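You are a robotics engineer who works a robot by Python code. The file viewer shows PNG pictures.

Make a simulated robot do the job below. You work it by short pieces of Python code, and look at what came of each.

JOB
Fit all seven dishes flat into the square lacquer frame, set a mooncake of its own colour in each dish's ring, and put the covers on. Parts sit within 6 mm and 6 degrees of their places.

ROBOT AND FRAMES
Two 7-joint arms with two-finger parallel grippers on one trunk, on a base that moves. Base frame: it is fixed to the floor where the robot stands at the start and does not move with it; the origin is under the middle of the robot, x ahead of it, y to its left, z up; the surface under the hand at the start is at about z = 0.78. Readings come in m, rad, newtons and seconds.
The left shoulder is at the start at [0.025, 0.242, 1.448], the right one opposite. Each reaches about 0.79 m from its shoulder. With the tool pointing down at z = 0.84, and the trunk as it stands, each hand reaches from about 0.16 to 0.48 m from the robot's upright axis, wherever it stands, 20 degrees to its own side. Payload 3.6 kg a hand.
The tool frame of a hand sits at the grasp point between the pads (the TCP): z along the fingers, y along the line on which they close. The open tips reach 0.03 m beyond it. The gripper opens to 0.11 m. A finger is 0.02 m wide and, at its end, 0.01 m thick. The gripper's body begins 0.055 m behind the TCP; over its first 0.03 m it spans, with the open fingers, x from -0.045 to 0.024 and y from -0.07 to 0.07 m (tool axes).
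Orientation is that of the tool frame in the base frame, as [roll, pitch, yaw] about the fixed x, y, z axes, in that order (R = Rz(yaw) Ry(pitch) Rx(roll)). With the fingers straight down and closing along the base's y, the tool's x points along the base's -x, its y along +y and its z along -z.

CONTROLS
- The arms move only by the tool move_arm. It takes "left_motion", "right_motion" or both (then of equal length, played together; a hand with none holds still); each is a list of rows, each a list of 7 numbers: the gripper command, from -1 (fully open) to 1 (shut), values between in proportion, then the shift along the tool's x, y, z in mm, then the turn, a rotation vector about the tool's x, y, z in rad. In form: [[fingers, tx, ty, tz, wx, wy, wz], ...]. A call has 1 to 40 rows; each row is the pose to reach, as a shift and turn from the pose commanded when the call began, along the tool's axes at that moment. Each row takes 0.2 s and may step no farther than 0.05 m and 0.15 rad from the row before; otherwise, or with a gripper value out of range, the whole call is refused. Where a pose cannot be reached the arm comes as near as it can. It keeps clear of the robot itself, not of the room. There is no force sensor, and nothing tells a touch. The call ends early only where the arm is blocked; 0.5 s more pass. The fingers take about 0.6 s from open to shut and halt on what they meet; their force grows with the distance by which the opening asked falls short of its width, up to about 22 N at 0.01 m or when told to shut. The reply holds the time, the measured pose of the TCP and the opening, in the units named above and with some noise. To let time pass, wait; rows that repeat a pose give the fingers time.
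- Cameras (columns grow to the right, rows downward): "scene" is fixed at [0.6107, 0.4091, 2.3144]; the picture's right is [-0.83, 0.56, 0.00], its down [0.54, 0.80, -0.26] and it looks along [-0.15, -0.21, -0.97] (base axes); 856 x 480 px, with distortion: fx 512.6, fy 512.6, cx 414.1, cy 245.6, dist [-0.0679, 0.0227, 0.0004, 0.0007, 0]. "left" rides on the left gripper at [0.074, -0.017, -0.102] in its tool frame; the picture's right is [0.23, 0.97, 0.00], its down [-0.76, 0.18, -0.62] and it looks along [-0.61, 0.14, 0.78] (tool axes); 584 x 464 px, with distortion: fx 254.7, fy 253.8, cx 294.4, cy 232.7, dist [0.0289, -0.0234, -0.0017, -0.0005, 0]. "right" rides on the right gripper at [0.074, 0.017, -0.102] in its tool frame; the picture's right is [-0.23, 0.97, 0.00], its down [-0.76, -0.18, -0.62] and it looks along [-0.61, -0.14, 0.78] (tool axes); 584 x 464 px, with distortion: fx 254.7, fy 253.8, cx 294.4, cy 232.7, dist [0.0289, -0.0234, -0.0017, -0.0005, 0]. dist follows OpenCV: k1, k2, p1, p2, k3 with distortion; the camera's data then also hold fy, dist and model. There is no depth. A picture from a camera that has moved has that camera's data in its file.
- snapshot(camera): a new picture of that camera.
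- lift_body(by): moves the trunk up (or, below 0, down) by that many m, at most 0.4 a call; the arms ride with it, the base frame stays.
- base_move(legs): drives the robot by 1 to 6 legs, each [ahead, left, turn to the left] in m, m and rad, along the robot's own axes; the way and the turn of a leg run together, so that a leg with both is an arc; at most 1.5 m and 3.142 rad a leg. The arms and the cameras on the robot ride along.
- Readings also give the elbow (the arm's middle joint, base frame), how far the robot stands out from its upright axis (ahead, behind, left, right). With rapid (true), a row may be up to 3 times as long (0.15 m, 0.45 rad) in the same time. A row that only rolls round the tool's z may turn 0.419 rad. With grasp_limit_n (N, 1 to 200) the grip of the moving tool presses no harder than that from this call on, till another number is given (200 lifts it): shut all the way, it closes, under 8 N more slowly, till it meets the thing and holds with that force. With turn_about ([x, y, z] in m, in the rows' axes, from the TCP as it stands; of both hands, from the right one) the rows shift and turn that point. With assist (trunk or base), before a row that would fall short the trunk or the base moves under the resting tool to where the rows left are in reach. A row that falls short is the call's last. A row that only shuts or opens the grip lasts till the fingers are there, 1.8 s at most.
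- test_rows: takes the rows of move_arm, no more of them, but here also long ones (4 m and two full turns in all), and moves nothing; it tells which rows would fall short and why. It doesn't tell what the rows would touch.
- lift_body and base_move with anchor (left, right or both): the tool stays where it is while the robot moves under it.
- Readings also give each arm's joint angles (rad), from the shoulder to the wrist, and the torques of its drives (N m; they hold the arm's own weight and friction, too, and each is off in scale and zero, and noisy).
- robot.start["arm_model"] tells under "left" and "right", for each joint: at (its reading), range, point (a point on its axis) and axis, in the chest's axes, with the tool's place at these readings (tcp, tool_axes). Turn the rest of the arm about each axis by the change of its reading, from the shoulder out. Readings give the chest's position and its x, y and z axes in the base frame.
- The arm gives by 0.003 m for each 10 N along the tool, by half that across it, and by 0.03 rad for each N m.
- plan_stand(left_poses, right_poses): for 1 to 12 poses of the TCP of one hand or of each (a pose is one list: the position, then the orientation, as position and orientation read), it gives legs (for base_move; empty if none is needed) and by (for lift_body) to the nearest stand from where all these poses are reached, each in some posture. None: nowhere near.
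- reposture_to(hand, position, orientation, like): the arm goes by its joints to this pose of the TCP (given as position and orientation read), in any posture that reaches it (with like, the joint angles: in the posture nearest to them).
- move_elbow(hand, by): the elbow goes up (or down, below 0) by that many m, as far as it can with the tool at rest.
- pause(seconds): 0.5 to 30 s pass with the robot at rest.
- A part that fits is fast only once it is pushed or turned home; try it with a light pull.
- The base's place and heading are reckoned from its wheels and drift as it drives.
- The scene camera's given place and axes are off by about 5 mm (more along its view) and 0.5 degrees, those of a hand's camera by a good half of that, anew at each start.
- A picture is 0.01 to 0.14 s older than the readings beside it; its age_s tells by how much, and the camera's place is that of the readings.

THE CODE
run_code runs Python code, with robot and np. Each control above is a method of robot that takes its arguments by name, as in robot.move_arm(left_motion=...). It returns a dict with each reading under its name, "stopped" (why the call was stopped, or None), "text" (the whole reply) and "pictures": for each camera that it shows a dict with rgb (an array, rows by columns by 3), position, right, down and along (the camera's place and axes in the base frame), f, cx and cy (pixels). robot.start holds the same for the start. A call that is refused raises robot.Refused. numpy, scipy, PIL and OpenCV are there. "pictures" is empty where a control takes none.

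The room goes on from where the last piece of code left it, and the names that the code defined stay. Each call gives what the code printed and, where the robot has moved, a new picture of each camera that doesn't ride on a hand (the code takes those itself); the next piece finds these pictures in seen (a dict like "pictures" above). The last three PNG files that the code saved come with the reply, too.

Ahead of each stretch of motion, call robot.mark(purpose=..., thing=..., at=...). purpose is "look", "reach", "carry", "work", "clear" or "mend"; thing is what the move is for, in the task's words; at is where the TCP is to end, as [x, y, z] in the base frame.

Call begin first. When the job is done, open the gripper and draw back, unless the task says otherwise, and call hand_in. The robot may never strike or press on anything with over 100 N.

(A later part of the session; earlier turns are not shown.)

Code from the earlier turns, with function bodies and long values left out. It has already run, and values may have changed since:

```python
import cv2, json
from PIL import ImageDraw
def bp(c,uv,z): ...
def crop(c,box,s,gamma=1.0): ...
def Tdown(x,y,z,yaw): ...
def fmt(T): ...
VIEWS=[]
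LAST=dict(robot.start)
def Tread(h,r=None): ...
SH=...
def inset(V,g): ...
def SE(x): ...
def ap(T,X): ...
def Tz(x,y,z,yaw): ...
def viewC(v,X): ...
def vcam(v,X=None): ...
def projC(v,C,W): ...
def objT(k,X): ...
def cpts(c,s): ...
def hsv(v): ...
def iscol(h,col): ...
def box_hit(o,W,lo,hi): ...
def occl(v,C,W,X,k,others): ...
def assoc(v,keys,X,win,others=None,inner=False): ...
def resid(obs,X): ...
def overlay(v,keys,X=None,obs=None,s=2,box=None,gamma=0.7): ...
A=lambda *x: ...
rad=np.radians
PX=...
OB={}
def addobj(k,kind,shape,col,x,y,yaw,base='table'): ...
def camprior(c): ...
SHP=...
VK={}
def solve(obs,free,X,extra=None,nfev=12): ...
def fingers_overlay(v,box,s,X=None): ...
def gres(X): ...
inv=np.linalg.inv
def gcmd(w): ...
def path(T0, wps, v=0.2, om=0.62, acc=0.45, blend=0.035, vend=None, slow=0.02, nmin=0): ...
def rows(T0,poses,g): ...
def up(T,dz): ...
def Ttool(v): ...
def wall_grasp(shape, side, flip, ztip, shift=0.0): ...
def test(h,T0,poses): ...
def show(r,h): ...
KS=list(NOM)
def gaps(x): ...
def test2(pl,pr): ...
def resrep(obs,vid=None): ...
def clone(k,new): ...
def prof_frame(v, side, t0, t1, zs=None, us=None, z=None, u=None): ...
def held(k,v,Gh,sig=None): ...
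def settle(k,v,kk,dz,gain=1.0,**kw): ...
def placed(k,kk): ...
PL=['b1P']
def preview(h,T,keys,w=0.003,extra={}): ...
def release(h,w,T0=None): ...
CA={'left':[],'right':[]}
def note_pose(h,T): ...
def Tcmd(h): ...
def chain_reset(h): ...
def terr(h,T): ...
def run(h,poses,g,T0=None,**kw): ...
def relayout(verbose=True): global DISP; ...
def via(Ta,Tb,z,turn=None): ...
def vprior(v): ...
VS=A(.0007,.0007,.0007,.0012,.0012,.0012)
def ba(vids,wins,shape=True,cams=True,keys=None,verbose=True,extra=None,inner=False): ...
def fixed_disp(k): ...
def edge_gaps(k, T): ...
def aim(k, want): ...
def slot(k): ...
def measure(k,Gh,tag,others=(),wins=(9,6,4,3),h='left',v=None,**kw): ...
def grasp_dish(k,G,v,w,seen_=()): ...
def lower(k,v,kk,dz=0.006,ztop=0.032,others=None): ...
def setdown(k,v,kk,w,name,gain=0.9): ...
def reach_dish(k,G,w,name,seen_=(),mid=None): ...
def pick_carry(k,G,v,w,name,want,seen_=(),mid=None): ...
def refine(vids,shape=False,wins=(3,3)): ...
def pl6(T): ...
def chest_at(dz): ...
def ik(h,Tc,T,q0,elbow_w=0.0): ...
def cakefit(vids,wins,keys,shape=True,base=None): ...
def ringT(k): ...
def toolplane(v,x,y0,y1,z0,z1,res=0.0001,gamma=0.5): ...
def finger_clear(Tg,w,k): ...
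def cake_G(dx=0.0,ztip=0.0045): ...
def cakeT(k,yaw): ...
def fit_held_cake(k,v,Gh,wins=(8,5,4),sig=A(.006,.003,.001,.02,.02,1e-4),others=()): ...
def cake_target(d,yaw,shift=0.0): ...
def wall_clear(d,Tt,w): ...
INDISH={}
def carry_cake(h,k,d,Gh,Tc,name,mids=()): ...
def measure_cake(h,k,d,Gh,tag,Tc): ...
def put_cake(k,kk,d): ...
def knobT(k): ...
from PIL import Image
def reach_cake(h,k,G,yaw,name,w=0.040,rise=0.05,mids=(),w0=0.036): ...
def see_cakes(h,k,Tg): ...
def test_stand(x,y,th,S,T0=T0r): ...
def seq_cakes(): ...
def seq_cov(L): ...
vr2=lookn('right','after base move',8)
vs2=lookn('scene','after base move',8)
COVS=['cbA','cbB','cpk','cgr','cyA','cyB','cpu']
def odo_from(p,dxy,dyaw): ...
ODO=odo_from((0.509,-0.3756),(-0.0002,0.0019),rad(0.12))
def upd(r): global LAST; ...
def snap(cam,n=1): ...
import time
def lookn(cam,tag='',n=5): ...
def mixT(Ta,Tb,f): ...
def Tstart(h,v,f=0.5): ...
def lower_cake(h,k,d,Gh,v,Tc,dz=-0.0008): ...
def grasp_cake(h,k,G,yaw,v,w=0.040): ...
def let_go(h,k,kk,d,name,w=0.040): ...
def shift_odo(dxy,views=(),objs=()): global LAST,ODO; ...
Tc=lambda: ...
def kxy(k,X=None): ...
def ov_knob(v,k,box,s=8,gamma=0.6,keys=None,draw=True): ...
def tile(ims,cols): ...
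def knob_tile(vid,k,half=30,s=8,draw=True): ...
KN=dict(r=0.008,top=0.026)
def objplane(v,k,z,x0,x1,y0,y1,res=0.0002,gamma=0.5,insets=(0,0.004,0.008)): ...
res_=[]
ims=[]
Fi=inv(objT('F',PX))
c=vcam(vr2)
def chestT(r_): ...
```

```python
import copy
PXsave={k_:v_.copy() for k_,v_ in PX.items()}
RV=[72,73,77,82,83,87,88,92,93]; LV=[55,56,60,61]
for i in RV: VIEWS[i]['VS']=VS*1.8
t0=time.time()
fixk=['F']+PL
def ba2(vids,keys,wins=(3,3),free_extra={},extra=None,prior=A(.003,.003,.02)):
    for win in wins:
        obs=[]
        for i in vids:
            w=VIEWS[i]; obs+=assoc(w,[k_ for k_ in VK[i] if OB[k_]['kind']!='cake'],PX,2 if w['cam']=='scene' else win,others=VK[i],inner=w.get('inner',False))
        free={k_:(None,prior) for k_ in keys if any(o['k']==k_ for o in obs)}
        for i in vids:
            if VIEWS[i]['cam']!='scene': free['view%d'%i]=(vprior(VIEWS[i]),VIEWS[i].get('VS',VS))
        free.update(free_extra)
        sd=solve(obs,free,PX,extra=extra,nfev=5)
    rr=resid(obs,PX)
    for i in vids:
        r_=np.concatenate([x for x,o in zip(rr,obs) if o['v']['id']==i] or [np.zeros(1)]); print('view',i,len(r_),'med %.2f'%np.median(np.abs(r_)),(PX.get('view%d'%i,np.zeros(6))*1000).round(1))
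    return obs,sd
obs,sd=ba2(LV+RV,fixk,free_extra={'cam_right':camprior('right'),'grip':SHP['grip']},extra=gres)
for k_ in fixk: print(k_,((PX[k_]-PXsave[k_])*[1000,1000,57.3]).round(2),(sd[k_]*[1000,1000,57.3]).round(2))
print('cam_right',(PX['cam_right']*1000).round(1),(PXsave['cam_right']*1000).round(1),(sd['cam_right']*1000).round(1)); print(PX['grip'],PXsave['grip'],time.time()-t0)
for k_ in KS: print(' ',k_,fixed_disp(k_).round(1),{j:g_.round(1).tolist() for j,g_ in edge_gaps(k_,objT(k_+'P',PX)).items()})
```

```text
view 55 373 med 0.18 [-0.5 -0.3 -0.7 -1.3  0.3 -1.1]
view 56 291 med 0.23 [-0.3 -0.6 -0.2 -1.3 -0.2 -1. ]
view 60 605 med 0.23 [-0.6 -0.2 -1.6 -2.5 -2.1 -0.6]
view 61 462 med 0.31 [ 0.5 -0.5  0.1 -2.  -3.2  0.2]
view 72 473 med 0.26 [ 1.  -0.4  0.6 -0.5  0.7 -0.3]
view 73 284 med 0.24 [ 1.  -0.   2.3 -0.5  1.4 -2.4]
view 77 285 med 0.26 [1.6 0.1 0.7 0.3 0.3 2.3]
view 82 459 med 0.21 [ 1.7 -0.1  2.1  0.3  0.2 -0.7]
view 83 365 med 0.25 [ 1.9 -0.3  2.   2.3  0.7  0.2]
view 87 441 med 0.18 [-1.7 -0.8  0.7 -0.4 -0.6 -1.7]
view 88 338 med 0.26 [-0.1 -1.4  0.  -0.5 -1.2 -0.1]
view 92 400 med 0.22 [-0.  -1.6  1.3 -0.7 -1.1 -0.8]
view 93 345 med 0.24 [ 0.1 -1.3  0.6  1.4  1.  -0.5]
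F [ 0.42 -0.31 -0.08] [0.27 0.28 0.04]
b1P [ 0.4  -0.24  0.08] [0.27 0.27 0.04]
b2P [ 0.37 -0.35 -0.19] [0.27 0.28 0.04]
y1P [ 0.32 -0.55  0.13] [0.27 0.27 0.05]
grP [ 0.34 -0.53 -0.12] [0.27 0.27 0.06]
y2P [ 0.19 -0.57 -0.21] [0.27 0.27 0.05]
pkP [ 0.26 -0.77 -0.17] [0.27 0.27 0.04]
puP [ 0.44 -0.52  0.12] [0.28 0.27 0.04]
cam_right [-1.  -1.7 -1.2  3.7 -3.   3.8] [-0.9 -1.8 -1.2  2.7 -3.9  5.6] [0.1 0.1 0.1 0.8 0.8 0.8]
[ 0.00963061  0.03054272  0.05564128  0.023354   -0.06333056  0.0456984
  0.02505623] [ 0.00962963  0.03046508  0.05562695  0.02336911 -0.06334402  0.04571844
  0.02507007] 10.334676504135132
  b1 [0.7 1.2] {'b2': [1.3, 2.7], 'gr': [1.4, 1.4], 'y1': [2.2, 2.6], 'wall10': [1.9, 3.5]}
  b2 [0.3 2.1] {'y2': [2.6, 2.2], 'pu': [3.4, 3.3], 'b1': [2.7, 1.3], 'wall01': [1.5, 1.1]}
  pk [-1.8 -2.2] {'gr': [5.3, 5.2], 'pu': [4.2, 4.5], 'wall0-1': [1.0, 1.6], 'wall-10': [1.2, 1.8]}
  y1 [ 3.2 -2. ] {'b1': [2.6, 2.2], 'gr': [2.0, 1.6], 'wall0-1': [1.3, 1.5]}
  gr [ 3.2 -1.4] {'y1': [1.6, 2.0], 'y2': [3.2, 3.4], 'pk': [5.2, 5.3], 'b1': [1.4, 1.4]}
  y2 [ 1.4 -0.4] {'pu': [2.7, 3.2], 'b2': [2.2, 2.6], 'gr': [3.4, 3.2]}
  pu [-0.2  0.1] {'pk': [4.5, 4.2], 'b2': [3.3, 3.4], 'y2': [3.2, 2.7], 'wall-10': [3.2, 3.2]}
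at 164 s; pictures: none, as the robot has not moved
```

```python
PX['pd']=A(0.0055)
def objT(k,X):
    o=OB[k]; x=X[k]
    if len(x)==6: return o['T0']@SE(x)
    z=X['z0'][0]+{'table':0,'tray':X['tz'][0],'ring':X['fb'][0]+X['df'][0],'frame':X['fb'][0],'dish':X['fb'][0]+X['H'][0]-X['pd'][0]}[o['base']]
    return Tz(x[0],x[1],z,x[2])
ONTABLE=list(COVS); COVERED={}
ZT=0.0125
def cover_grasp(k,yaw): p=knobT(k)[:3,3]; return Tdown(p[0],p[1],p[2]+ZT+0.03,yaw)
def cover_target(d,n=0):
    sym={'Q':np.pi/2,'P':np.pi}.get(OB[d]['shape'],0); return objT(d+'P',PX)@Tz(0,0,PX['H'][0]-PX['pd'][0],n*sym)
def yawof(T): return np.arctan2(T[1,0],T[0,0])
def turn_path(Ta,Tb,ya,yb,za,zb,bulge=0.0,S=(0.208,-0.305)):
    # mid waypoint(s) with explicit yaw; bulge pushes the mid point away from the shoulder
    m=(Ta[:2,3]+Tb[:2,3])/2; u=m-np.array(S); m=m+bulge*u/np.linalg.norm(u)
    return Tdown(m[0],m[1],(za+zb)/2,(ya+yb)/2)
def cov_route(k,d,n,y0,turn):
    Tg=cover_grasp(k,rad(y0)); G=inv(objT(k,PX))@Tg; Tp=cover_target(d,n)@G
    e=(np.degrees(yawof(Tp))-(y0+turn)+180)%360-180
    return Tg,Tp,e
def test_cov(k,d,n,y0,turn,B=np.eye(4),ystart=None,bulge=0.0):
    Tg,Tp,e=cov_route(k,d,n,y0,turn); assert abs(e)<8,(k,e)
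    T0=Tcmd('right'); ys=np.degrees(yawof(T0))%360 if ystart is None else ystart
    ps=[up(Tg,.08),Tg,up(Tg,.085),turn_path(Tg,Tp,rad(y0),rad(y0+turn),Tg[2,3]+.085,Tp[2,3]+.05,bulge),up(Tp,.05),up(Tp,-0.003),up(Tp,.05)]
    ps=[B@p for p in ps]
    first=Tdown(0.55,-0.25,0.90,rad((ys+y0)/2))
    tt=robot.test_rows(right_motion=rows(T0,[up(T0,.06),first]+ps,0)); tt=tt['text'] if isinstance(tt,dict) else tt
    print(k,d,y0,'->',y0+turn,tt[:200].replace('right hand would fall short','SHORT'))
for n,y0,turn in [(0,243,46.6),(1,160,136.6),(0,225,46.6)]: test_cov('cgr','gr',n,y0,turn)
test_cov('cbB','b2',0,275,2.5); test_cov('cpk','pk',0,340,-107); test_cov('cpk','pk',0,400,-107)
Bs=Tz(*LAST['robot x, y, heading'][:2],0,LAST['robot x, y, heading'][2])
Chi=ODO@Bs@chestT(VIEWS[3]['r']); Clo=ODO@Bs@chestT(VIEWS[47]['r']); B=Clo@inv(Chi); print(fmt(Clo),fmt(Chi))
print('raised')
for a_ in [('cbB','b2',0,275,2.5),('cbA','b1',0,277,90),('cyB','y1',0,370,-93),('cyA','y2',0,270,97),('cpk','pk',0,340,-107),('cpk','pk',0,380,-107),('cpu','pu',1,250,93),('cpu','pu',0,340,-87)]:
    test_cov(*a_,B=B); 
```

```text
cgr gr 243 -> 289.6 every row is in reach
cgr gr 160 -> 296.6 every row is in reach
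cgr gr 225 -> 271.6 every row is in reach
cbB b2 275 -> 277.5 every row is in reach
cpk pk 340 -> 233 SHORT: row 7, 8, 9 (row 7: the arm would meet the robot's body; short by 0.022 m and 0.087 rad; the last pose is in reach with the trunk moved by 0.05 m; with assist the robot lo
cpk pk 400 -> 293 every row is in reach
([101.4, -84.6, 1098.3], [0.0, 13.76, 21.21]) ([49.7, -103.5, 1269.5], [0.01, 4.86, 21.21])
raised
cbB b2 275 -> 277.5 every row is in reach
cbA b1 277 -> 367 every row is in reach
cyB y1 370 -> 277 every row is in reach
cyA y2 270 -> 367 SHORT: row 3 (row 3: joint 4 at its end (1 is at the shoulder); short by 0.068 m and 0.017 rad; another posture of the arm reaches the last pose; with assist the robot looks for 
cpk pk 340 -> 233 every row is in reach
cpk pk 380 -> 273 every row is in reach
cpu pu 250 -> 343 every row is in reach
cpu pu 340 -> 253 every row is in reach
at 164 s; pictures: scene
```

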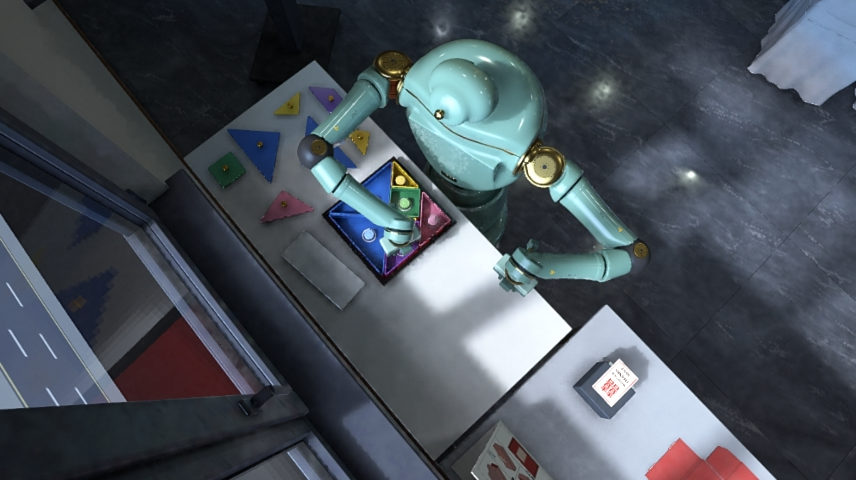

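```python
def see_cover(h,k,Tg):
    v=lookn(h,'hover '+k); VK[v['id']]=list(ONTABLE); p0={j:PX[j].copy() for j in ONTABLE}
    for win in (8,5,3):
        obs=assoc(v,[k],PX,win,others=ONTABLE); sd=solve(obs,{k:(p0[k],A(.006,.006,.05))},PX,nfev=4)
    rr=np.concatenate(resid(obs,PX))
    note_pose(h,Ttool(v)); print(v['id'],fmt(Ttool(v)),fmt(Tg),'moved',((PX[k]-p0[k])*[1000,1000,57.3]).round(1),'sd',(sd[k]*[1000,1000,57.3]).round(2),'n',len(rr),'med %.2f'%np.median(np.abs(rr)),sorted(set(o['key'] for o in obs)))
    im=overlay(v,ONTABLE,obs=obs,s=3,box=(0,0,584,330)); draw_knob(im,v,k,(0,0),3); im.save(h+'.png'); return v
def draw_knob(im,v,k,o,s):
    dr=ImageDraw.Draw(im); C=viewC(v,PX); T=objT(k,PX); c=kxy(k); t=np.linspace(0,2*np.pi,25)
    for z,r_ in ((0.009,0.007),(KN['top'],KN['r'])):
        uv=(projC(v,C,ap(T,np.c_[c[0]+r_*np.cos(t),c[1]+r_*np.sin(t),0*t+z]))+0.5-o)*s
        for p in uv: dr.ellipse([p[0]-1,p[1]-1,p[0]+1,p[1]+1],fill=(0,255,255))
def reach_cover(h,k,yaw,name,rise=0.05,mids=(),w=0.040,top=0.062,**kw):
    Tg=cover_grasp(k,yaw); T0=Tcmd(h)
    robot.mark(purpose='reach',thing=name,at=Tg[:3,3].tolist())
    wp=([up(T0,rise)] if rise else [])+list(mids)+[up(Tg,top),up(Tg,0.027)]
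    pl=path(T0,wp,v=0.23,blend=0.026); tt=test(h,T0,pl); print(len(pl),tt); assert 'every' in tt
    r=run(h,pl,gcmd(w),T0,**kw)
    return see_cover(h,k,Tg)
h='right'; k='cgr'; d='gr'; yaw=rad(235)
v=reach_cover(h,k,yaw,'green cover',grasp_limit_n=18)
```

```text
18 every row is in reach
t 168.4 stopped None ([744.1, -490.1, 848.2], [179.98, 0.11, -125.07]) w 0.0398 q [1.91, 1.09, -2.0, 0.84, 2.32, -1.6, -0.4] elbow [0.46, -0.491, 1.096] chest [0.1022, -0.0863, 1.0966]
    ["right joints allow a turn about the tool's z of: [3.491, -2.618]"]
95 ([743.9, -490.2, 848.2], [-179.95, 0.13, -125.11]) ([744.4, -488.6, 822.2], [180.0, 0.0, -125.0]) moved [-2.4 -2.3  0.6] sd [0.08 0.08 0.18] n 37 med 0.42 [('bot', 0), ('top', 1), ('top', 2), ('top', 3)]
at 168 s; pictures: scene, right.png
```

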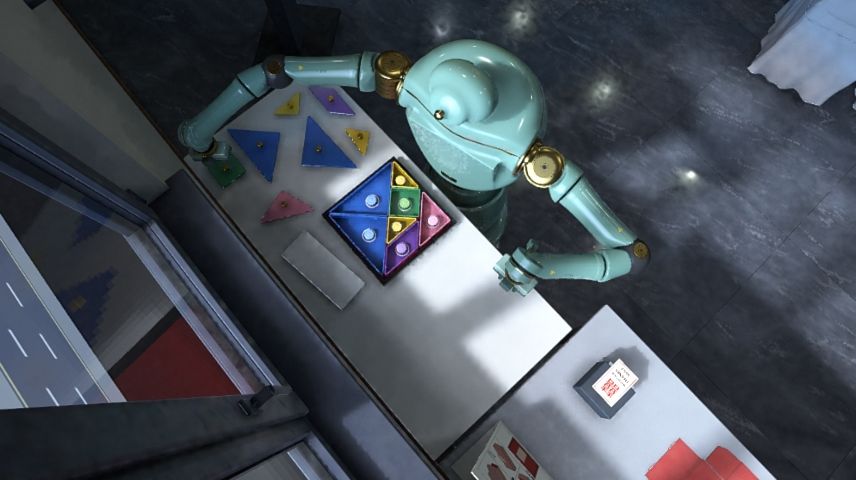

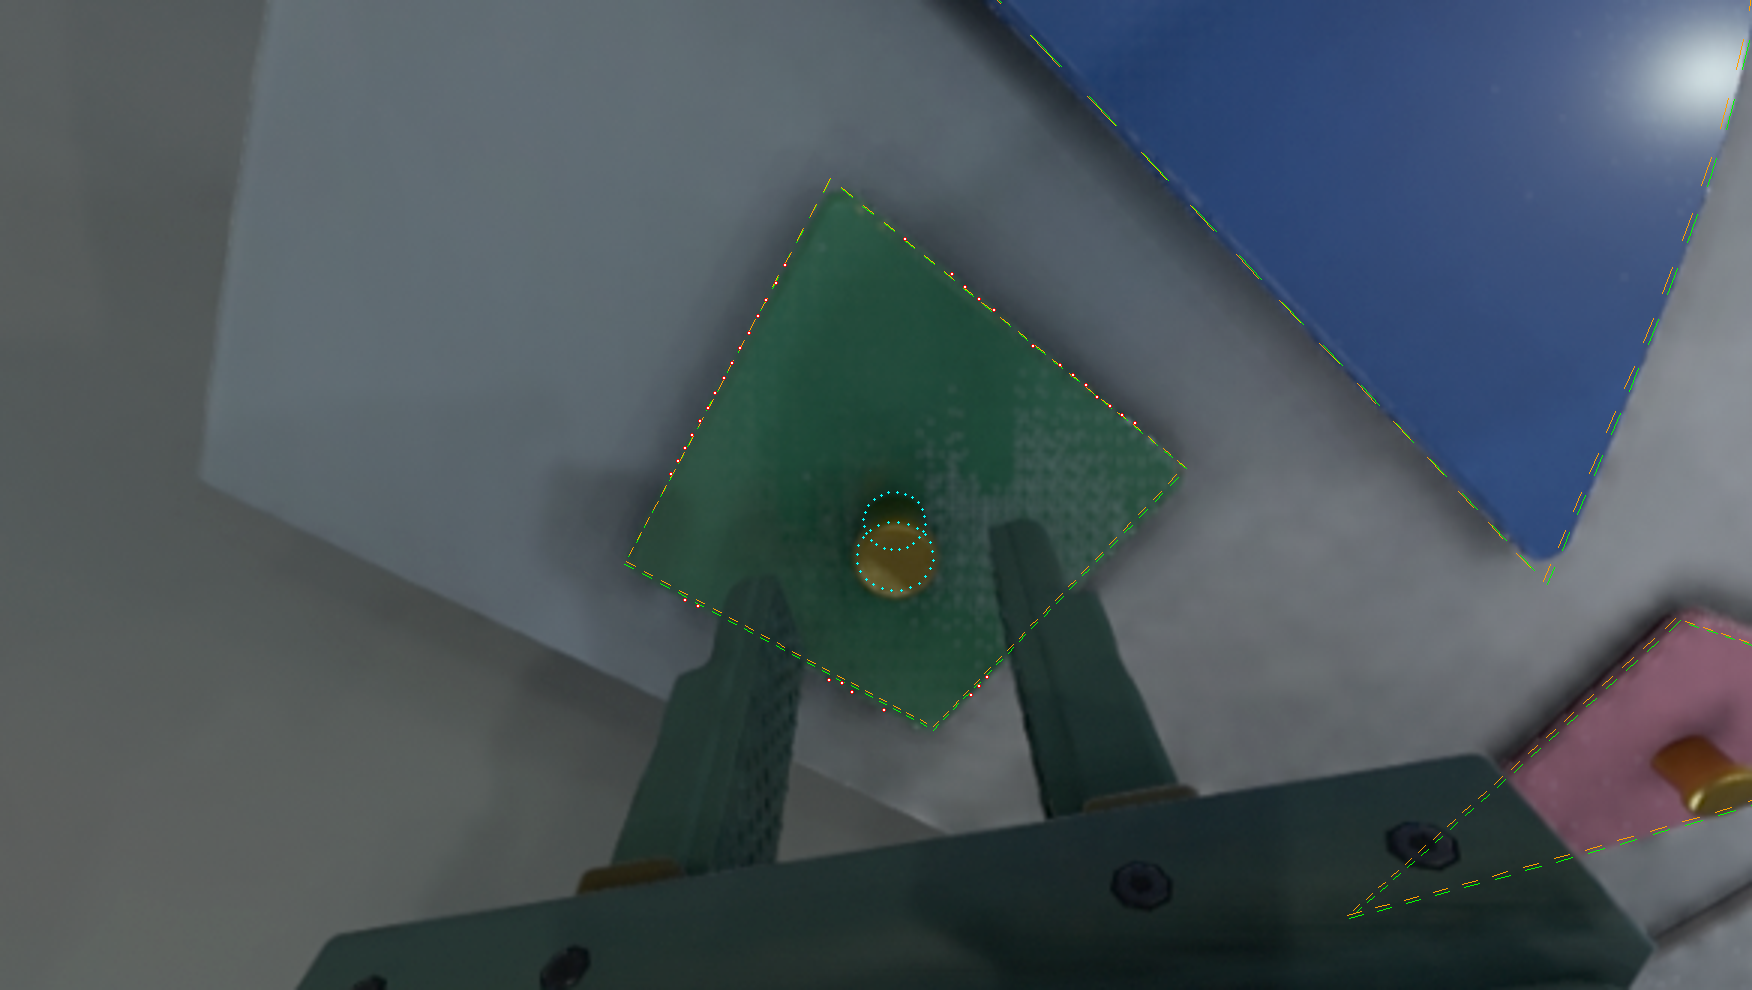

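```python
for i,ks in [(70,['cpk','cbB','cgr']),(71,['cpk','cbB','cgr']),(75,['cpk','cgr']),(72,['cbA','cyA']),(73,['cbA']),(82,['cpk']),(83,['cpk'])]:
    VK[i]=list(dict.fromkeys(list(VK.get(i,[]))+ks))
for i in (70,71,75): VK[i]=[j for j in VK[i] if OB[j]['kind']!='cake']
VK[70]+=['F']
for i in (70,71,75,95): VIEWS[i]['VS']=VS*1.8
p0={j:PX[j].copy() for j in COVS+['gc','ch','plug']}
obs,sd=ba2([1,4,7,65,66,70,75,72,73,82,83,95],COVS,wins=(4,3),free_extra={'gc':(0.001,0.002),'ch':(0.009,0.003),'plug':(0.006,0.002)})
for j in COVS: print(j,((PX[j]-p0[j])*[1000,1000,57.3]).round(2),(sd[j]*[1000,1000,57.3]).round(2))
for j in ['gc','ch','plug']: print(j,PX[j]*1000,p0[j]*1000,sd[j]*1000)
print(fmt(Ttool(v)),fmt(Tread(h)))
box=(190,40,410,260); im=overlay(v,ONTABLE,obs=[o for o in obs if o['v'] is v],s=6,box=box,gamma=0.5); draw_knob(im,v,k,box[:2],6); im.save('grip.png')
```

```text
view 1 434 med 0.15 [ 1.4  0.8  1.  -0.9 -0.2  0. ]
view 4 431 med 0.15 [ 1.6 -1.1  0.2  0.4 -0.3  0.9]
view 7 452 med 0.21 [-0.   0.1  0.4 -0.6  0.5  0.5]
view 65 582 med 0.26 [ 1.6 -0.   1.   0.3 -0.5 -0.5]
view 66 520 med 0.34 [ 2.1  1.2  3.5  2.   2.6 -1.7]
view 70 119 med 0.13 [ 1.3 -0.4  3.1 -2.  -1.8  4.1]
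view 75 45 med 0.15 [ 0.6 -1.4 -0.2 -0.6  1.7 -2.7]
view 72 545 med 0.23 [ 1.1 -0.4  0.5 -0.8  0.3 -0.7]
view 73 324 med 0.26 [ 1.  -0.   2.2  0.3  0.4 -1. ]
view 82 511 med 0.19 [ 1.6 -0.1  2.2  0.4  0.7 -0.9]
view 83 406 med 0.26 [ 1.9 -0.4  2.   2.1  0.4  0.2]
view 95 95 med 0.23 [ 1.6  0.3  3.3 -1.6 -1.7  3.5]
cbA [0.83 0.07 0.11] [0.11 0.15 0.05]
cbB [0.83 0.35 0.07] [0.23 0.26 0.09]
cpk [-0.47  0.69 -0.49] [0.19 0.14 0.08]
cgr [ 0.51  2.59 -0.88] [0.3  0.3  0.17]
cyA [ 0.72 -0.2   0.09] [0.08 0.13 0.11]
cyB [1.11 0.06 0.24] [0.19 0.28 0.17]
cpu [ 0.96 -0.16  0.02] [0.13 0.25 0.06]
gc [1.3068972] [1.42691755] [0.04077145]
ch [7.76481821] [7.92352143] [0.14433623]
plug [6.67518301] [6.58353258] [0.137732]
([744.5, -487.7, 846.0], [-179.98, 0.23, -125.33]) ([744.1, -490.1, 848.2], [179.98, 0.11, -125.07])
at 168 s; pictures: grip.png
```

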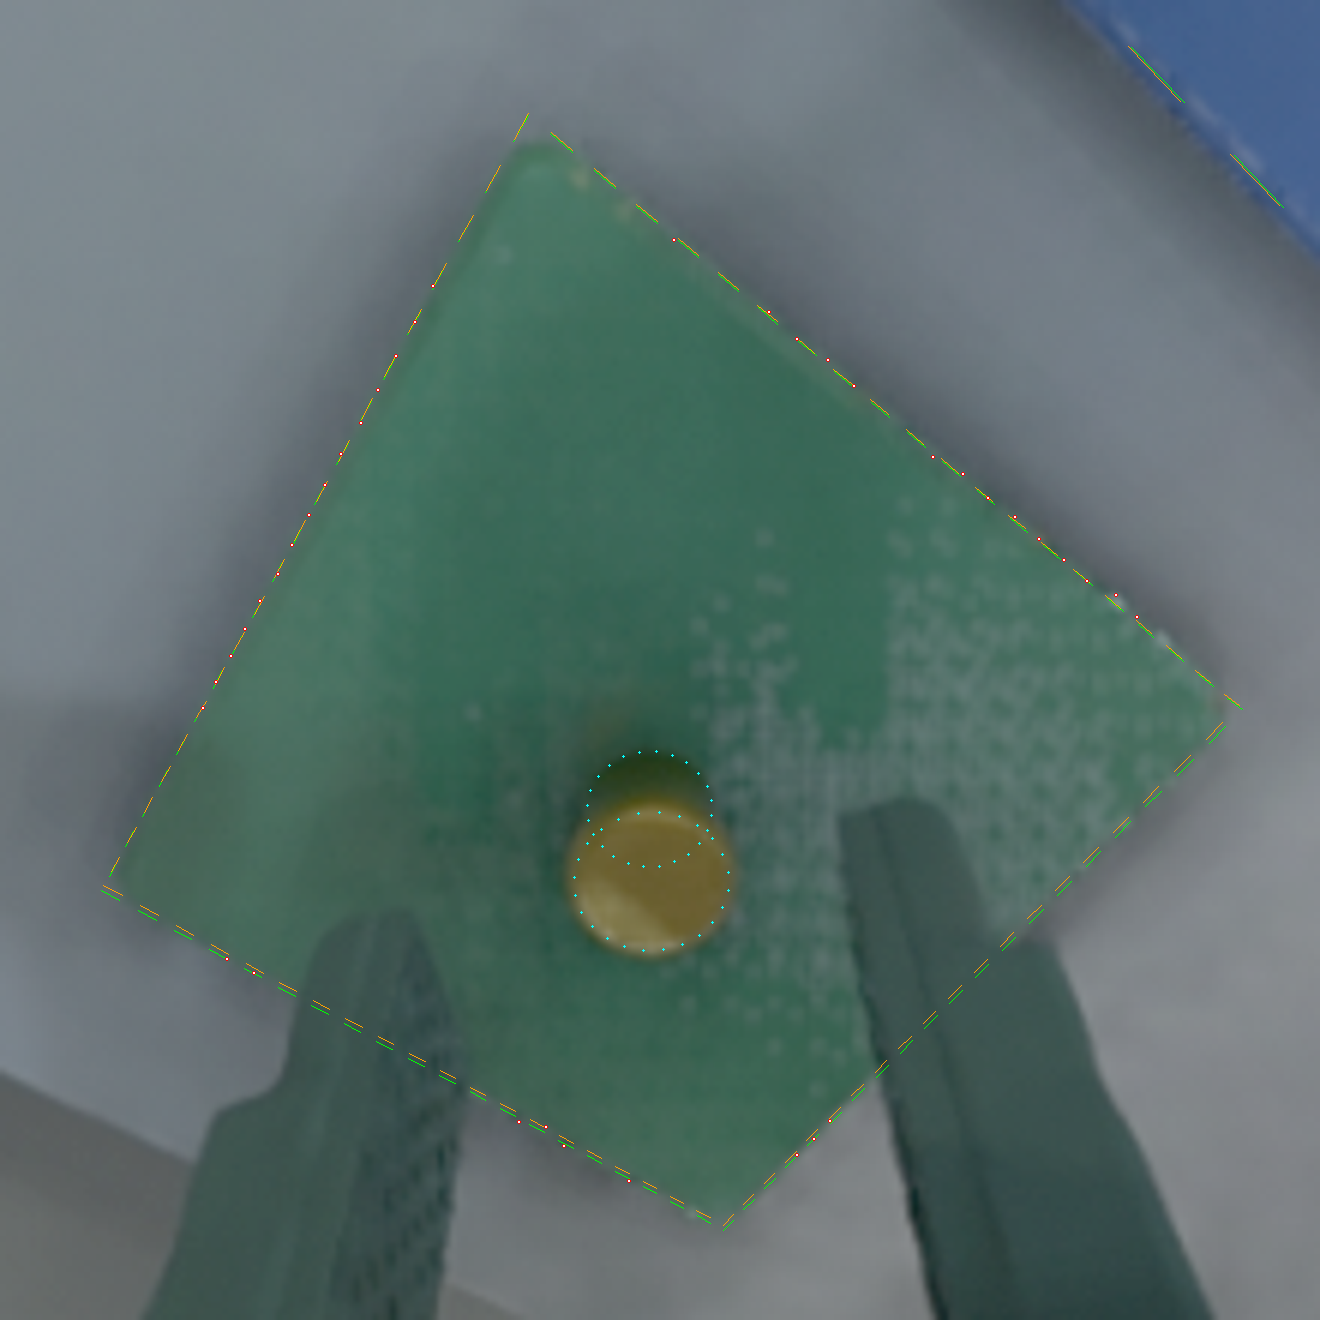

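```python
ZT=0.0132; KN['r']=0.0087
def see_cover(h,k,Tg):
    v=lookn(h,'hover '+k); ks=list(ONTABLE)+['F']; VK[v['id']]=ks; p0={j:PX[j].copy() for j in ONTABLE}; v['VS']=VS*A(2.2,2.2,2.2,1.5,1.5,1.5)
    for win in (8,5,3):
        obs=assoc(v,list(ONTABLE),PX,win,others=ks)
        free={j:(p0[j],A(.002,.002,.02) if j==k else A(.001,.001,.006)) for j in set(o['k'] for o in obs)}; free['view%d'%v['id']]=(vprior(v),v['VS'])
        sd=solve(obs,free,PX,nfev=4)
    rr=np.concatenate(resid(obs,PX))
    note_pose(h,Ttool(v)); print(v['id'],fmt(Ttool(v)),fmt(Tg),'moved',((PX[k]-p0[k])*[1000,1000,57.3]).round(1),'n',len(rr),'med %.2f'%np.median(np.abs(rr)),sorted(set(o['key'] for o in obs if o['k']==k)),(PX['view%d'%v['id']]*1000).round(1))
    im=overlay(v,ONTABLE,obs=obs,s=3,box=(0,0,584,330)); draw_knob(im,v,k,(0,0),3); im.save(h+'.png'); return v
def grasp_cover(h,k,yaw,v,w=0.040):
    T0=Tstart(h,v,0.35); Tg=cover_grasp(k,yaw)
    pl=path(T0,[up(Tg,0.016),Tg],v=0.07,blend=0.004,vend=0.04)
    r=run(h,pl+[Tg],[gcmd(w)]*len(pl)+[1],T0,grasp_limit_n=18)
    v=lookn(h,'grip '+k); ks=list(ONTABLE)+['F']; VK[v['id']]=ks; p0={j:PX[j].copy() for j in ONTABLE}; v['VS']=VS*A(2.5,2.5,2.5,1.5,1.5,1.5)
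    for win in (7,4,3):
        obs=assoc(v,list(ONTABLE),PX,win,others=ks)
        free={j:(p0[j],A(.002,.002,.02) if j==k else A(.0004,.0004,.003)) for j in set(o['k'] for o in obs)}; free['view%d'%v['id']]=(vprior(v),v['VS'])
        sd=solve(obs,free,PX,nfev=4)
    ONTABLE.remove(k); Tt=Ttool(v); note_pose(h,Tt); Gh=inv(objT(k,PX))@Tt; rr=np.concatenate(resid(obs,PX))
    print(v['id'],fmt(Tt),fmt(Tg),'moved',((PX[k]-p0[k])*[1000,1000,57.3]).round(1),'Gh',fmt(Gh),'knob in tool',(ap(inv(Gh),np.r_[kxy(k),0.026])*1000).round(1),'n',len(rr),'med %.2f'%np.median(np.abs(rr)),sorted(set(o['key'] for o in obs if o['k']==k)),terr(h,Tt))
    im=overlay(v,ks,obs=obs,s=3,box=(0,0,584,330),gamma=0.6); draw_knob(im,v,k,(0,0),3); im.save('grip.png'); return v,Gh,r
note_pose(h,Ttool(v))
v,Gh,r=grasp_cover(h,k,yaw,v); vgrip=v
```

```text
t 170.6 stopped None ([742.0, -489.3, 825.6], [179.91, 0.11, -125.01]) w 0.0171 q [1.84, 1.08, -1.99, 0.83, 2.31, -1.54, -0.43] elbow [0.462, -0.487, 1.086] chest [0.1023, -0.0863, 1.0966]
    ["right joints allow a turn about the tool's z of: [3.491, -2.618]"]
96 ([742.7, -487.7, 823.0], [179.83, 0.13, -125.32]) ([742.6, -488.3, 822.9], [180.0, 0.0, -125.0]) moved [-1.1 -0.8  0. ] Gh ([-1.2, 1.4, 43.3], [179.83, 0.13, -41.4]) knob in tool [ 1.9  0.2 17.3] n 98 med 0.14 [('bot', 0), ('top', 1), ('top', 2), ('top', 3)] ('track err', [0.4, 1.3, -1.6, 4.8, -0.7, -9.1])
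at 171 s; pictures: scene, grip.png
```

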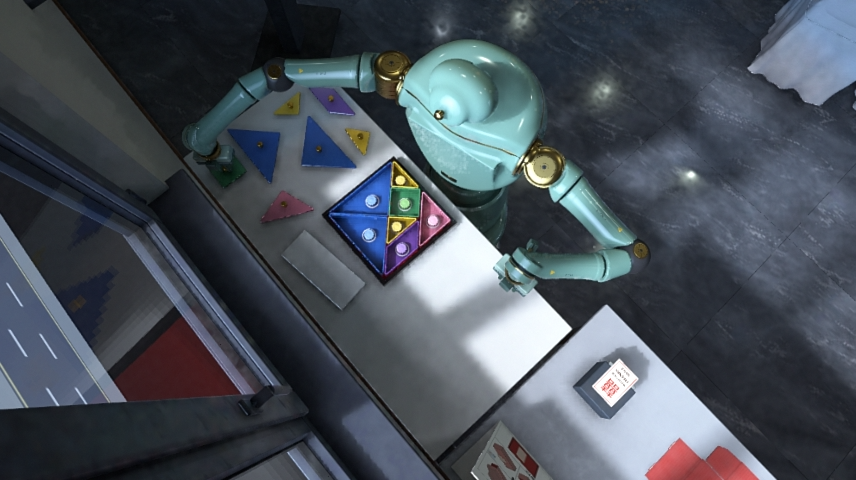

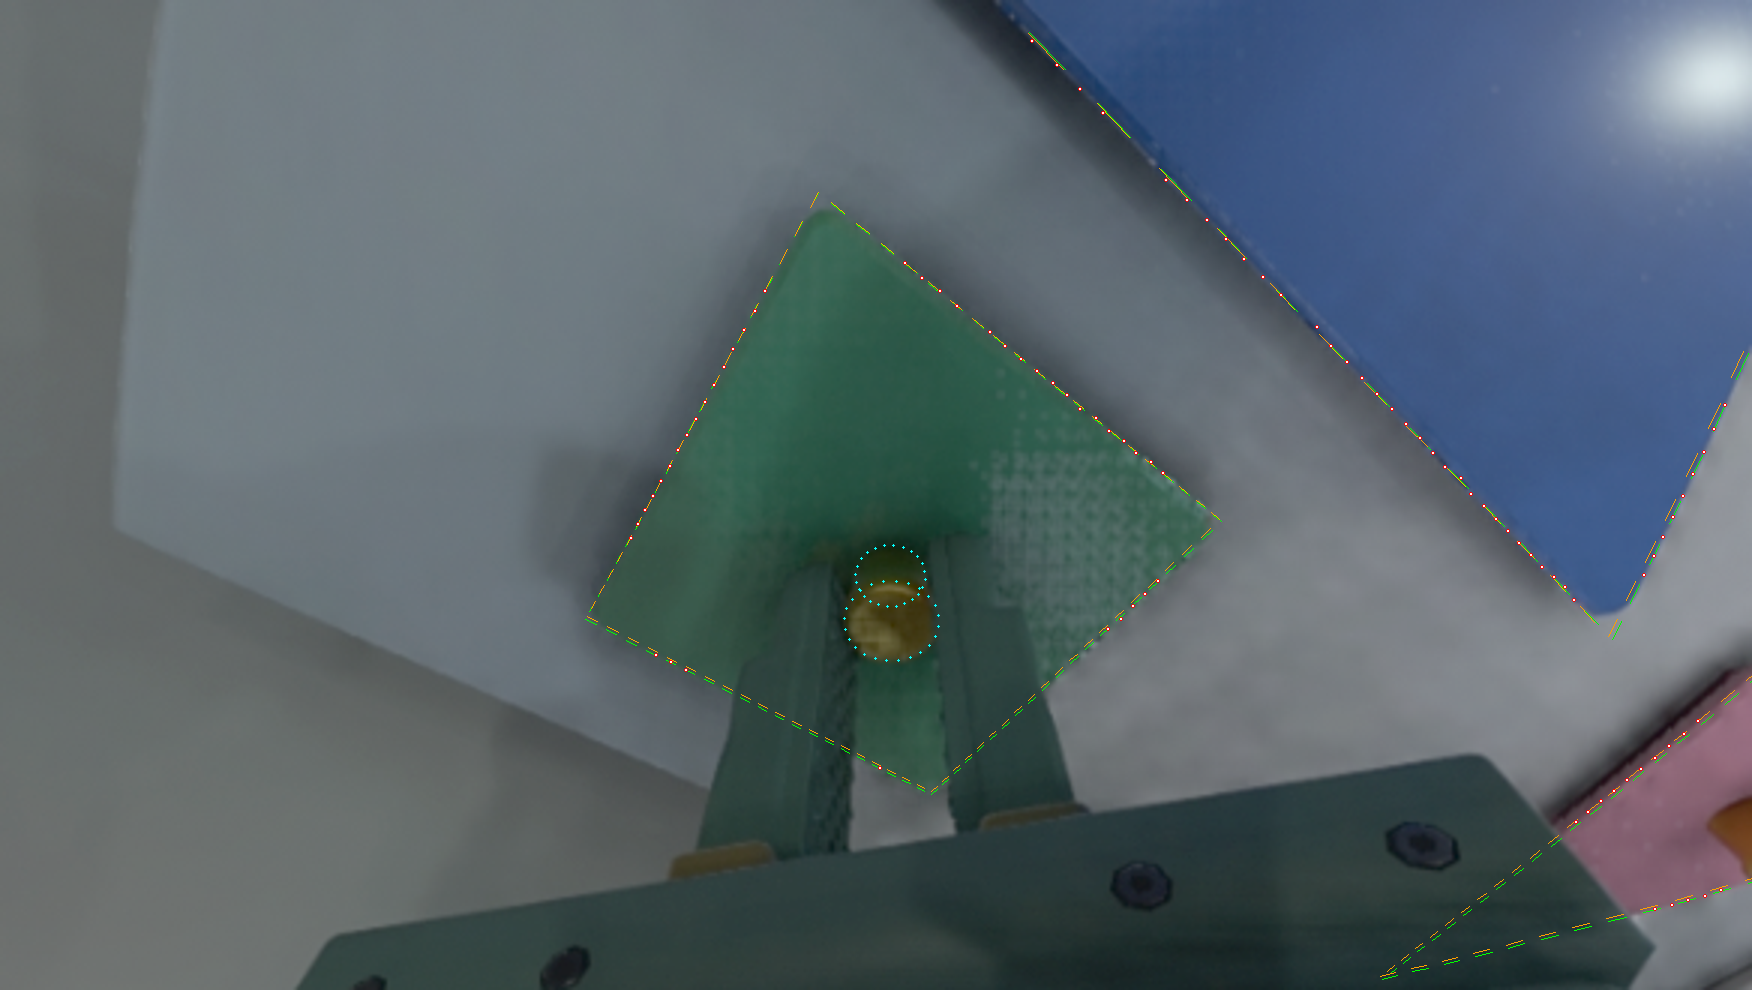

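```python
def regkeys(d=None): return ['F']+[p for p in PL if p[:-1] not in COVERED]+list(COVERED.values())
def plug_clear(d,Tk,pin=0.0062):
    V0=SH[OB[d]['shape']]*PX['a'][0]; V,N=inset(V0,0.0036); P,_=inset(V0,pin); D=inv(objT(d+'P',PX))@Tk
    Q=ap(D,np.c_[P,np.zeros(len(P))]); return (((N*V).sum(1)-Q[:,:2]@N.T).min(0)*1000).round(1).tolist(),((Q[:,2]-PX['H'][0])*1000).round(1).tolist()
def measure_cover(h,k,d,Gh,tag,Tc,fit=True,v=None,wins=(3,2,2),sig=A(.001,.001,.0006,.008,.008,.012)):
    v=v or lookn(h,tag); kk=held(k,v,Gh,sig); rk=regkeys(); VK[v['id']]=rk+[kk]+[c for j,c in INDISH.items() if j not in COVERED]+ONTABLE; v['VS']=VS*2
    for win in (7,5,3,3):
        OB[kk]['T0']=Ttool(v)@inv(Gh)
        obs=assoc(v,[j for j in rk if j!=d+'P' or win<4],PX,win,others=VK[v['id']],inner=True); sd=solve(obs,{'view%d'%v['id']:(vprior(v),v['VS'])},PX,nfev=4)
    rr=np.concatenate(resid(obs,PX)); Tt=Ttool(v); OB[kk]['T0']=Tt@inv(Gh); note_pose(h,Tt); o2=[]
    if fit:
        for win in wins:
            o2=assoc(v,[kk],PX,win,others=[kk])
            if o2: solve(o2,{kk:(np.zeros(6),sig)},PX,nfev=4)
    Dk=inv(Tc())@objT(kk,PX)
    print('view',v['id'],'n',len(rr),'med %.2f'%np.median(np.abs(rr)),'corr',(PX['view%d'%v['id']]*1000).round(1),'sd',(sd['view%d'%v['id']]*1000).round(1),'own rim pts',sum(len(o['s']) for o in obs if o['k']==d+'P'))
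    print('  slip in hand',(PX[kk]*[1000,1000,1000,57.3,57.3,57.3]).round(1),'n',sum(len(o['s']) for o in o2),sorted(set(o['key'] for o in o2)))
    print('  cover off target',fmt(Dk),'plug play / corner height over rim',plug_clear(d,objT(kk,PX)),terr(h,Tt))
    overlay(v,rk+[kk],obs=obs+o2,s=3,box=(0,0,584,330)).save(h+'.png'); crop(v,(0,0,584,330),3,0.7).save('grip.png'); return v,kk
def carry_cover(h,k,d,Gh,Tc,name,lift=0.075,over=0.045,hov=0.0135,turn=None,bulge=0.0,S=(0.208,-0.305),mids=None):
    Tp=Tc()@Gh; robot.mark(purpose='carry',thing=name,at=Tp[:3,3].tolist())
    T0=Tcmd(h); ya=yawof(T0); dy=(yawof(Tp)-ya+np.pi)%(2*np.pi)-np.pi
    if mids is None: mids=[turn_path(T0,Tp,ya,ya+dy,T0[2,3]+lift,Tp[2,3]+over,bulge,S)] if bulge else []
    pl=path(T0,[up(T0,lift)]+mids+[up(Tp,over),up(Tp,hov)],v=0.2,blend=0.022); tt=test(h,T0,pl); print(len(pl),round(np.degrees(dy)),tt); assert 'every' in tt
    r=run(h,pl,1,T0); assert r[h+'_width']>0.012
    return measure_cover(h,k,d,Gh,'hover dish '+d,Tc)
Tc=lambda: cover_target(d,0)
v,kk=carry_cover(h,k,d,Gh,Tc,'green cover',lift=0.062,over=0.04,bulge=0.04)
```

```text
19 46 every row is in reach
t 174.9 stopped None ([337.0, -59.2, 873.8], [179.79, 0.06, -78.6]) w 0.0171 q [2.1, 0.34, -1.93, 2.39, 1.98, -1.42, 1.0] elbow [0.507, -0.272, 1.168] chest [0.1021, -0.0861, 1.0964]
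    ["right joints allow a turn about the tool's z of: [1.047, -4.538]"]
view 97 n 403 med 0.18 corr [-1.7 -0.6 -0.4 -2.   3.4  0.9] sd [0.1 0.2 0.1 0.8 0.6 0.5] own rim pts 0
  slip in hand [ 0.   0.1  0.1  0.5 -0.2  0. ] n 44 [('bot', 0), ('top', 1), ('top', 2), ('top', 3)]
  cover off target ([2.1, 0.1, 14.8], [0.28, -0.06, -0.01]) plug play / corner height over rim ([2.7, 0.5, 2.5, 4.7], [9.0, 9.1, 9.5, 9.5]) ('track err', [1.8, -1.2, 1.0, -1.3, 3.3, -0.2])
at 175 s; pictures: scene, right.png, grip.png
```

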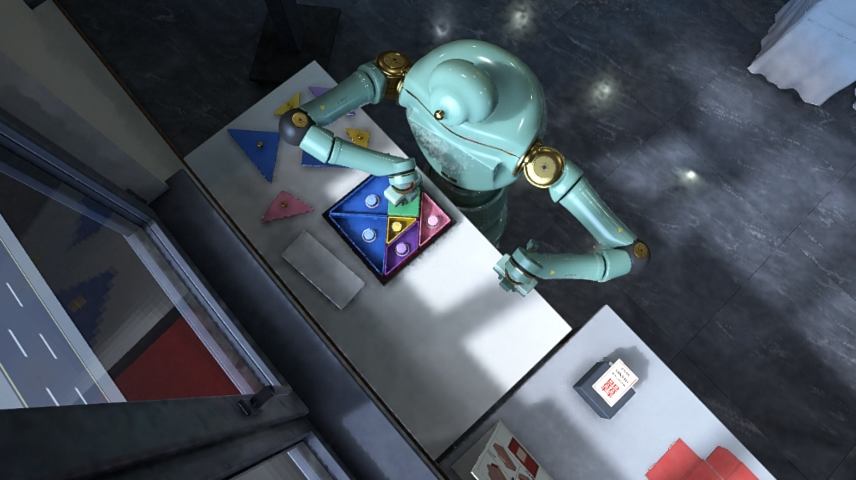

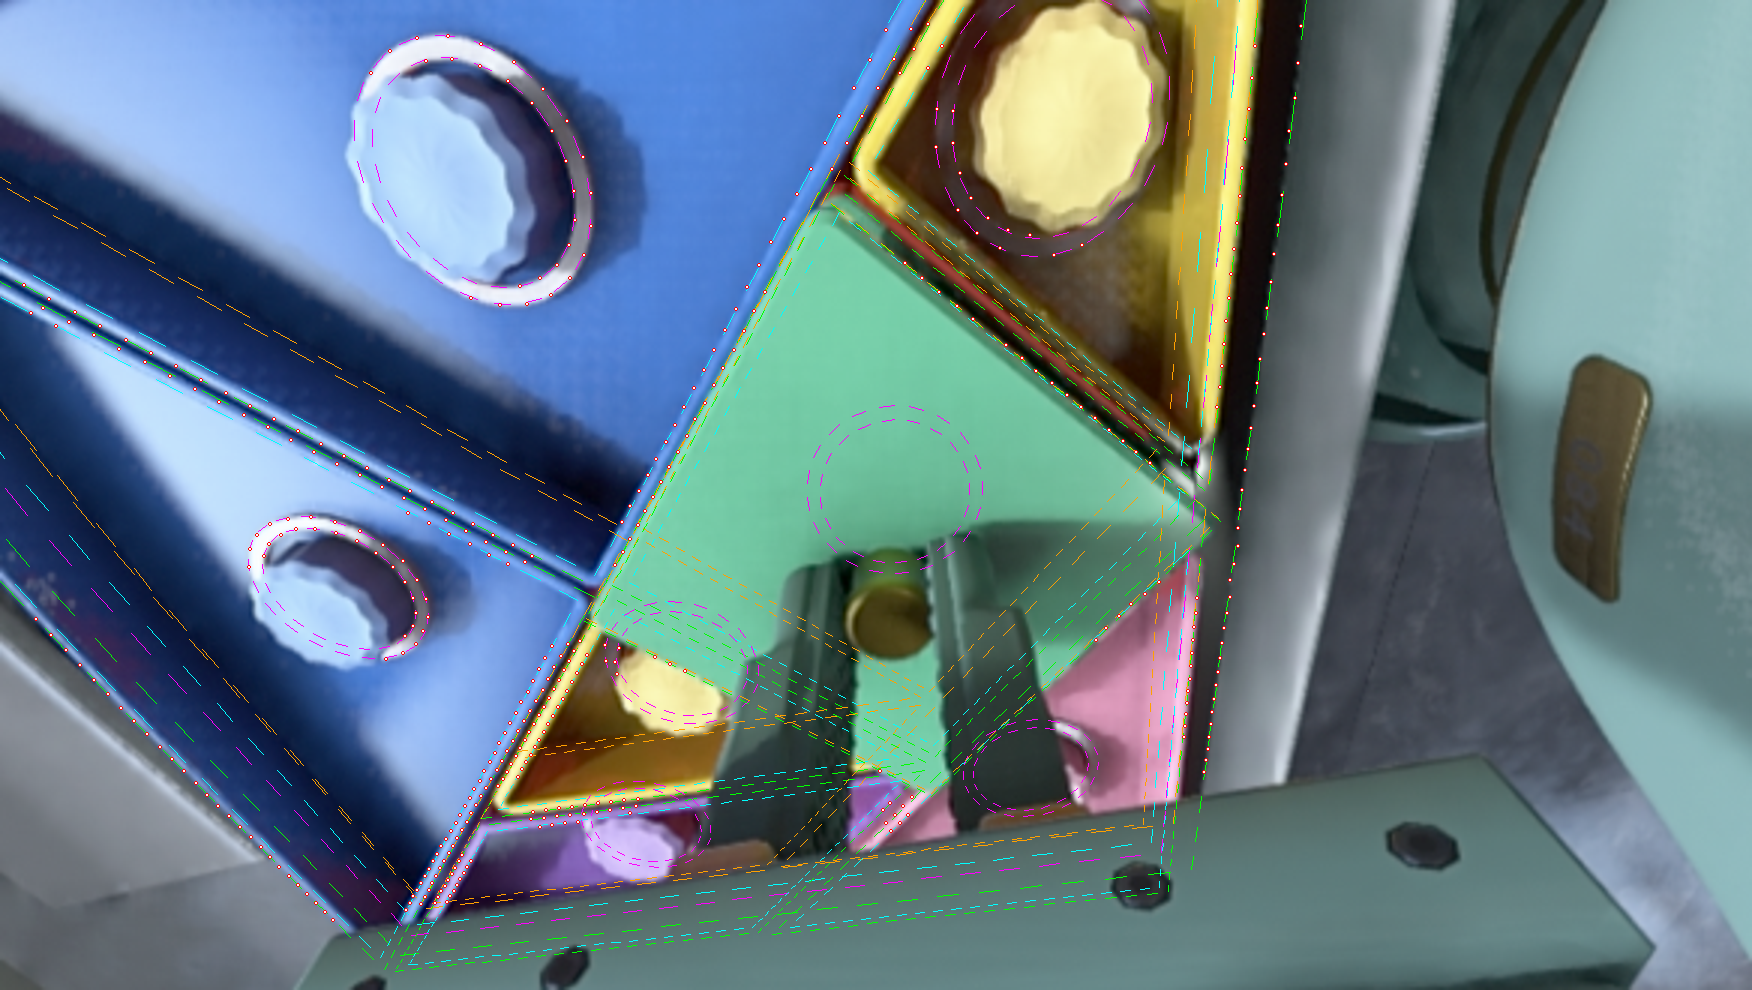

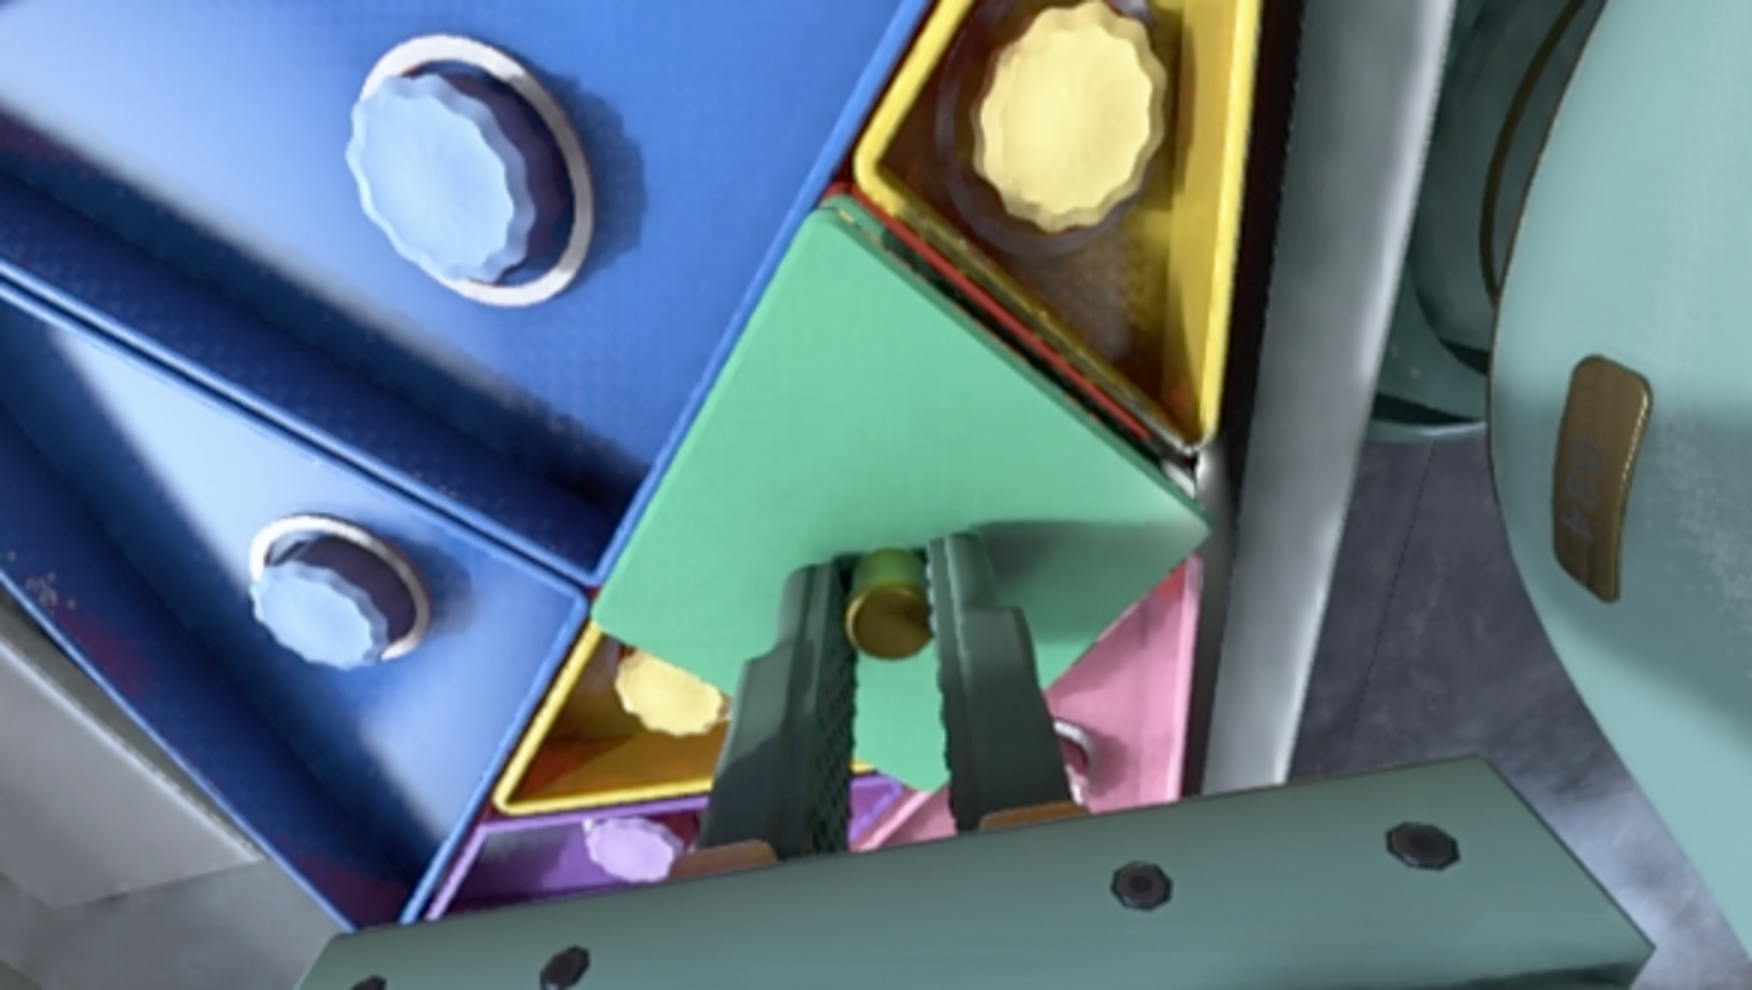

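```python
def lower_cover(h,k,d,Gh,v,Tc,name,press=0.0025,f=0.55):
    T0=Tstart(h,v,f); Tp=Tc()@Gh; h0=T0[2,3]-Tp[2,3]
    robot.mark(purpose='work',thing=name,at=up(Tp,-press)[:3,3].tolist())
    pl=path(T0,[up(Tp,max(h0-0.004,0.008)),up(Tp,-press)],v=0.03,blend=0.002,vend=0.02,slow=0.005)
    q0=np.array(LAST[h+'_joint torques'])
    r=run(h,pl,1,T0); print('rows',len(pl),'torque change',(np.array(r[h+'_joint torques'])-q0).round(2))
    # do not let the pressed pose bias the estimate of the commanded pose
    CA[h].pop()
    v,kk=measure_cover(h,k,d,Gh,'down '+d,Tc,sig=A(.001,.001,.001,.015,.015,.015)); CA[h].pop(); return v,kk
v,kk=lower_cover(h,k,d,Gh,v,Tc,'green cover')
```

```text
t 175.9 stopped None ([335.3, -58.1, 861.6], [179.79, 0.06, -78.6]) w 0.0171 q [2.06, 0.33, -1.95, 2.38, 1.93, -1.41, 1.02] elbow [0.513, -0.268, 1.158] chest [0.1002, -0.0873, 1.0974]
    ["right joints allow a turn about the tool's z of: [0.873, -4.363]"]
rows 4 torque change [-4.24 -2.56 -2.75 -0.44 -0.48  0.24  0.07]
view 98 n 374 med 0.18 corr [-1.5 -2.   0.7  0.5  1.9  1.8] sd [0.1 0.1 0.1 0.9 0.5 0.4] own rim pts 0
  slip in hand [ 0.2 -0.8  1.5  0.5  0.2 -0.1] n 32 [('bot', 0), ('top', 1), ('top', 2), ('top', 3)]
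  cover off target ([0.9, -0.6, 3.7], [0.34, 0.25, -0.1]) plug play / corner height over rim ([1.9, 1.6, 3.2, 3.4], [-1.8, -2.2, -1.7, -1.4]) ('track err', [1.5, -0.7, 5.0, -2.8, 4.1, -0.2])
at 176 s; pictures: scene, right.png, grip.png
```

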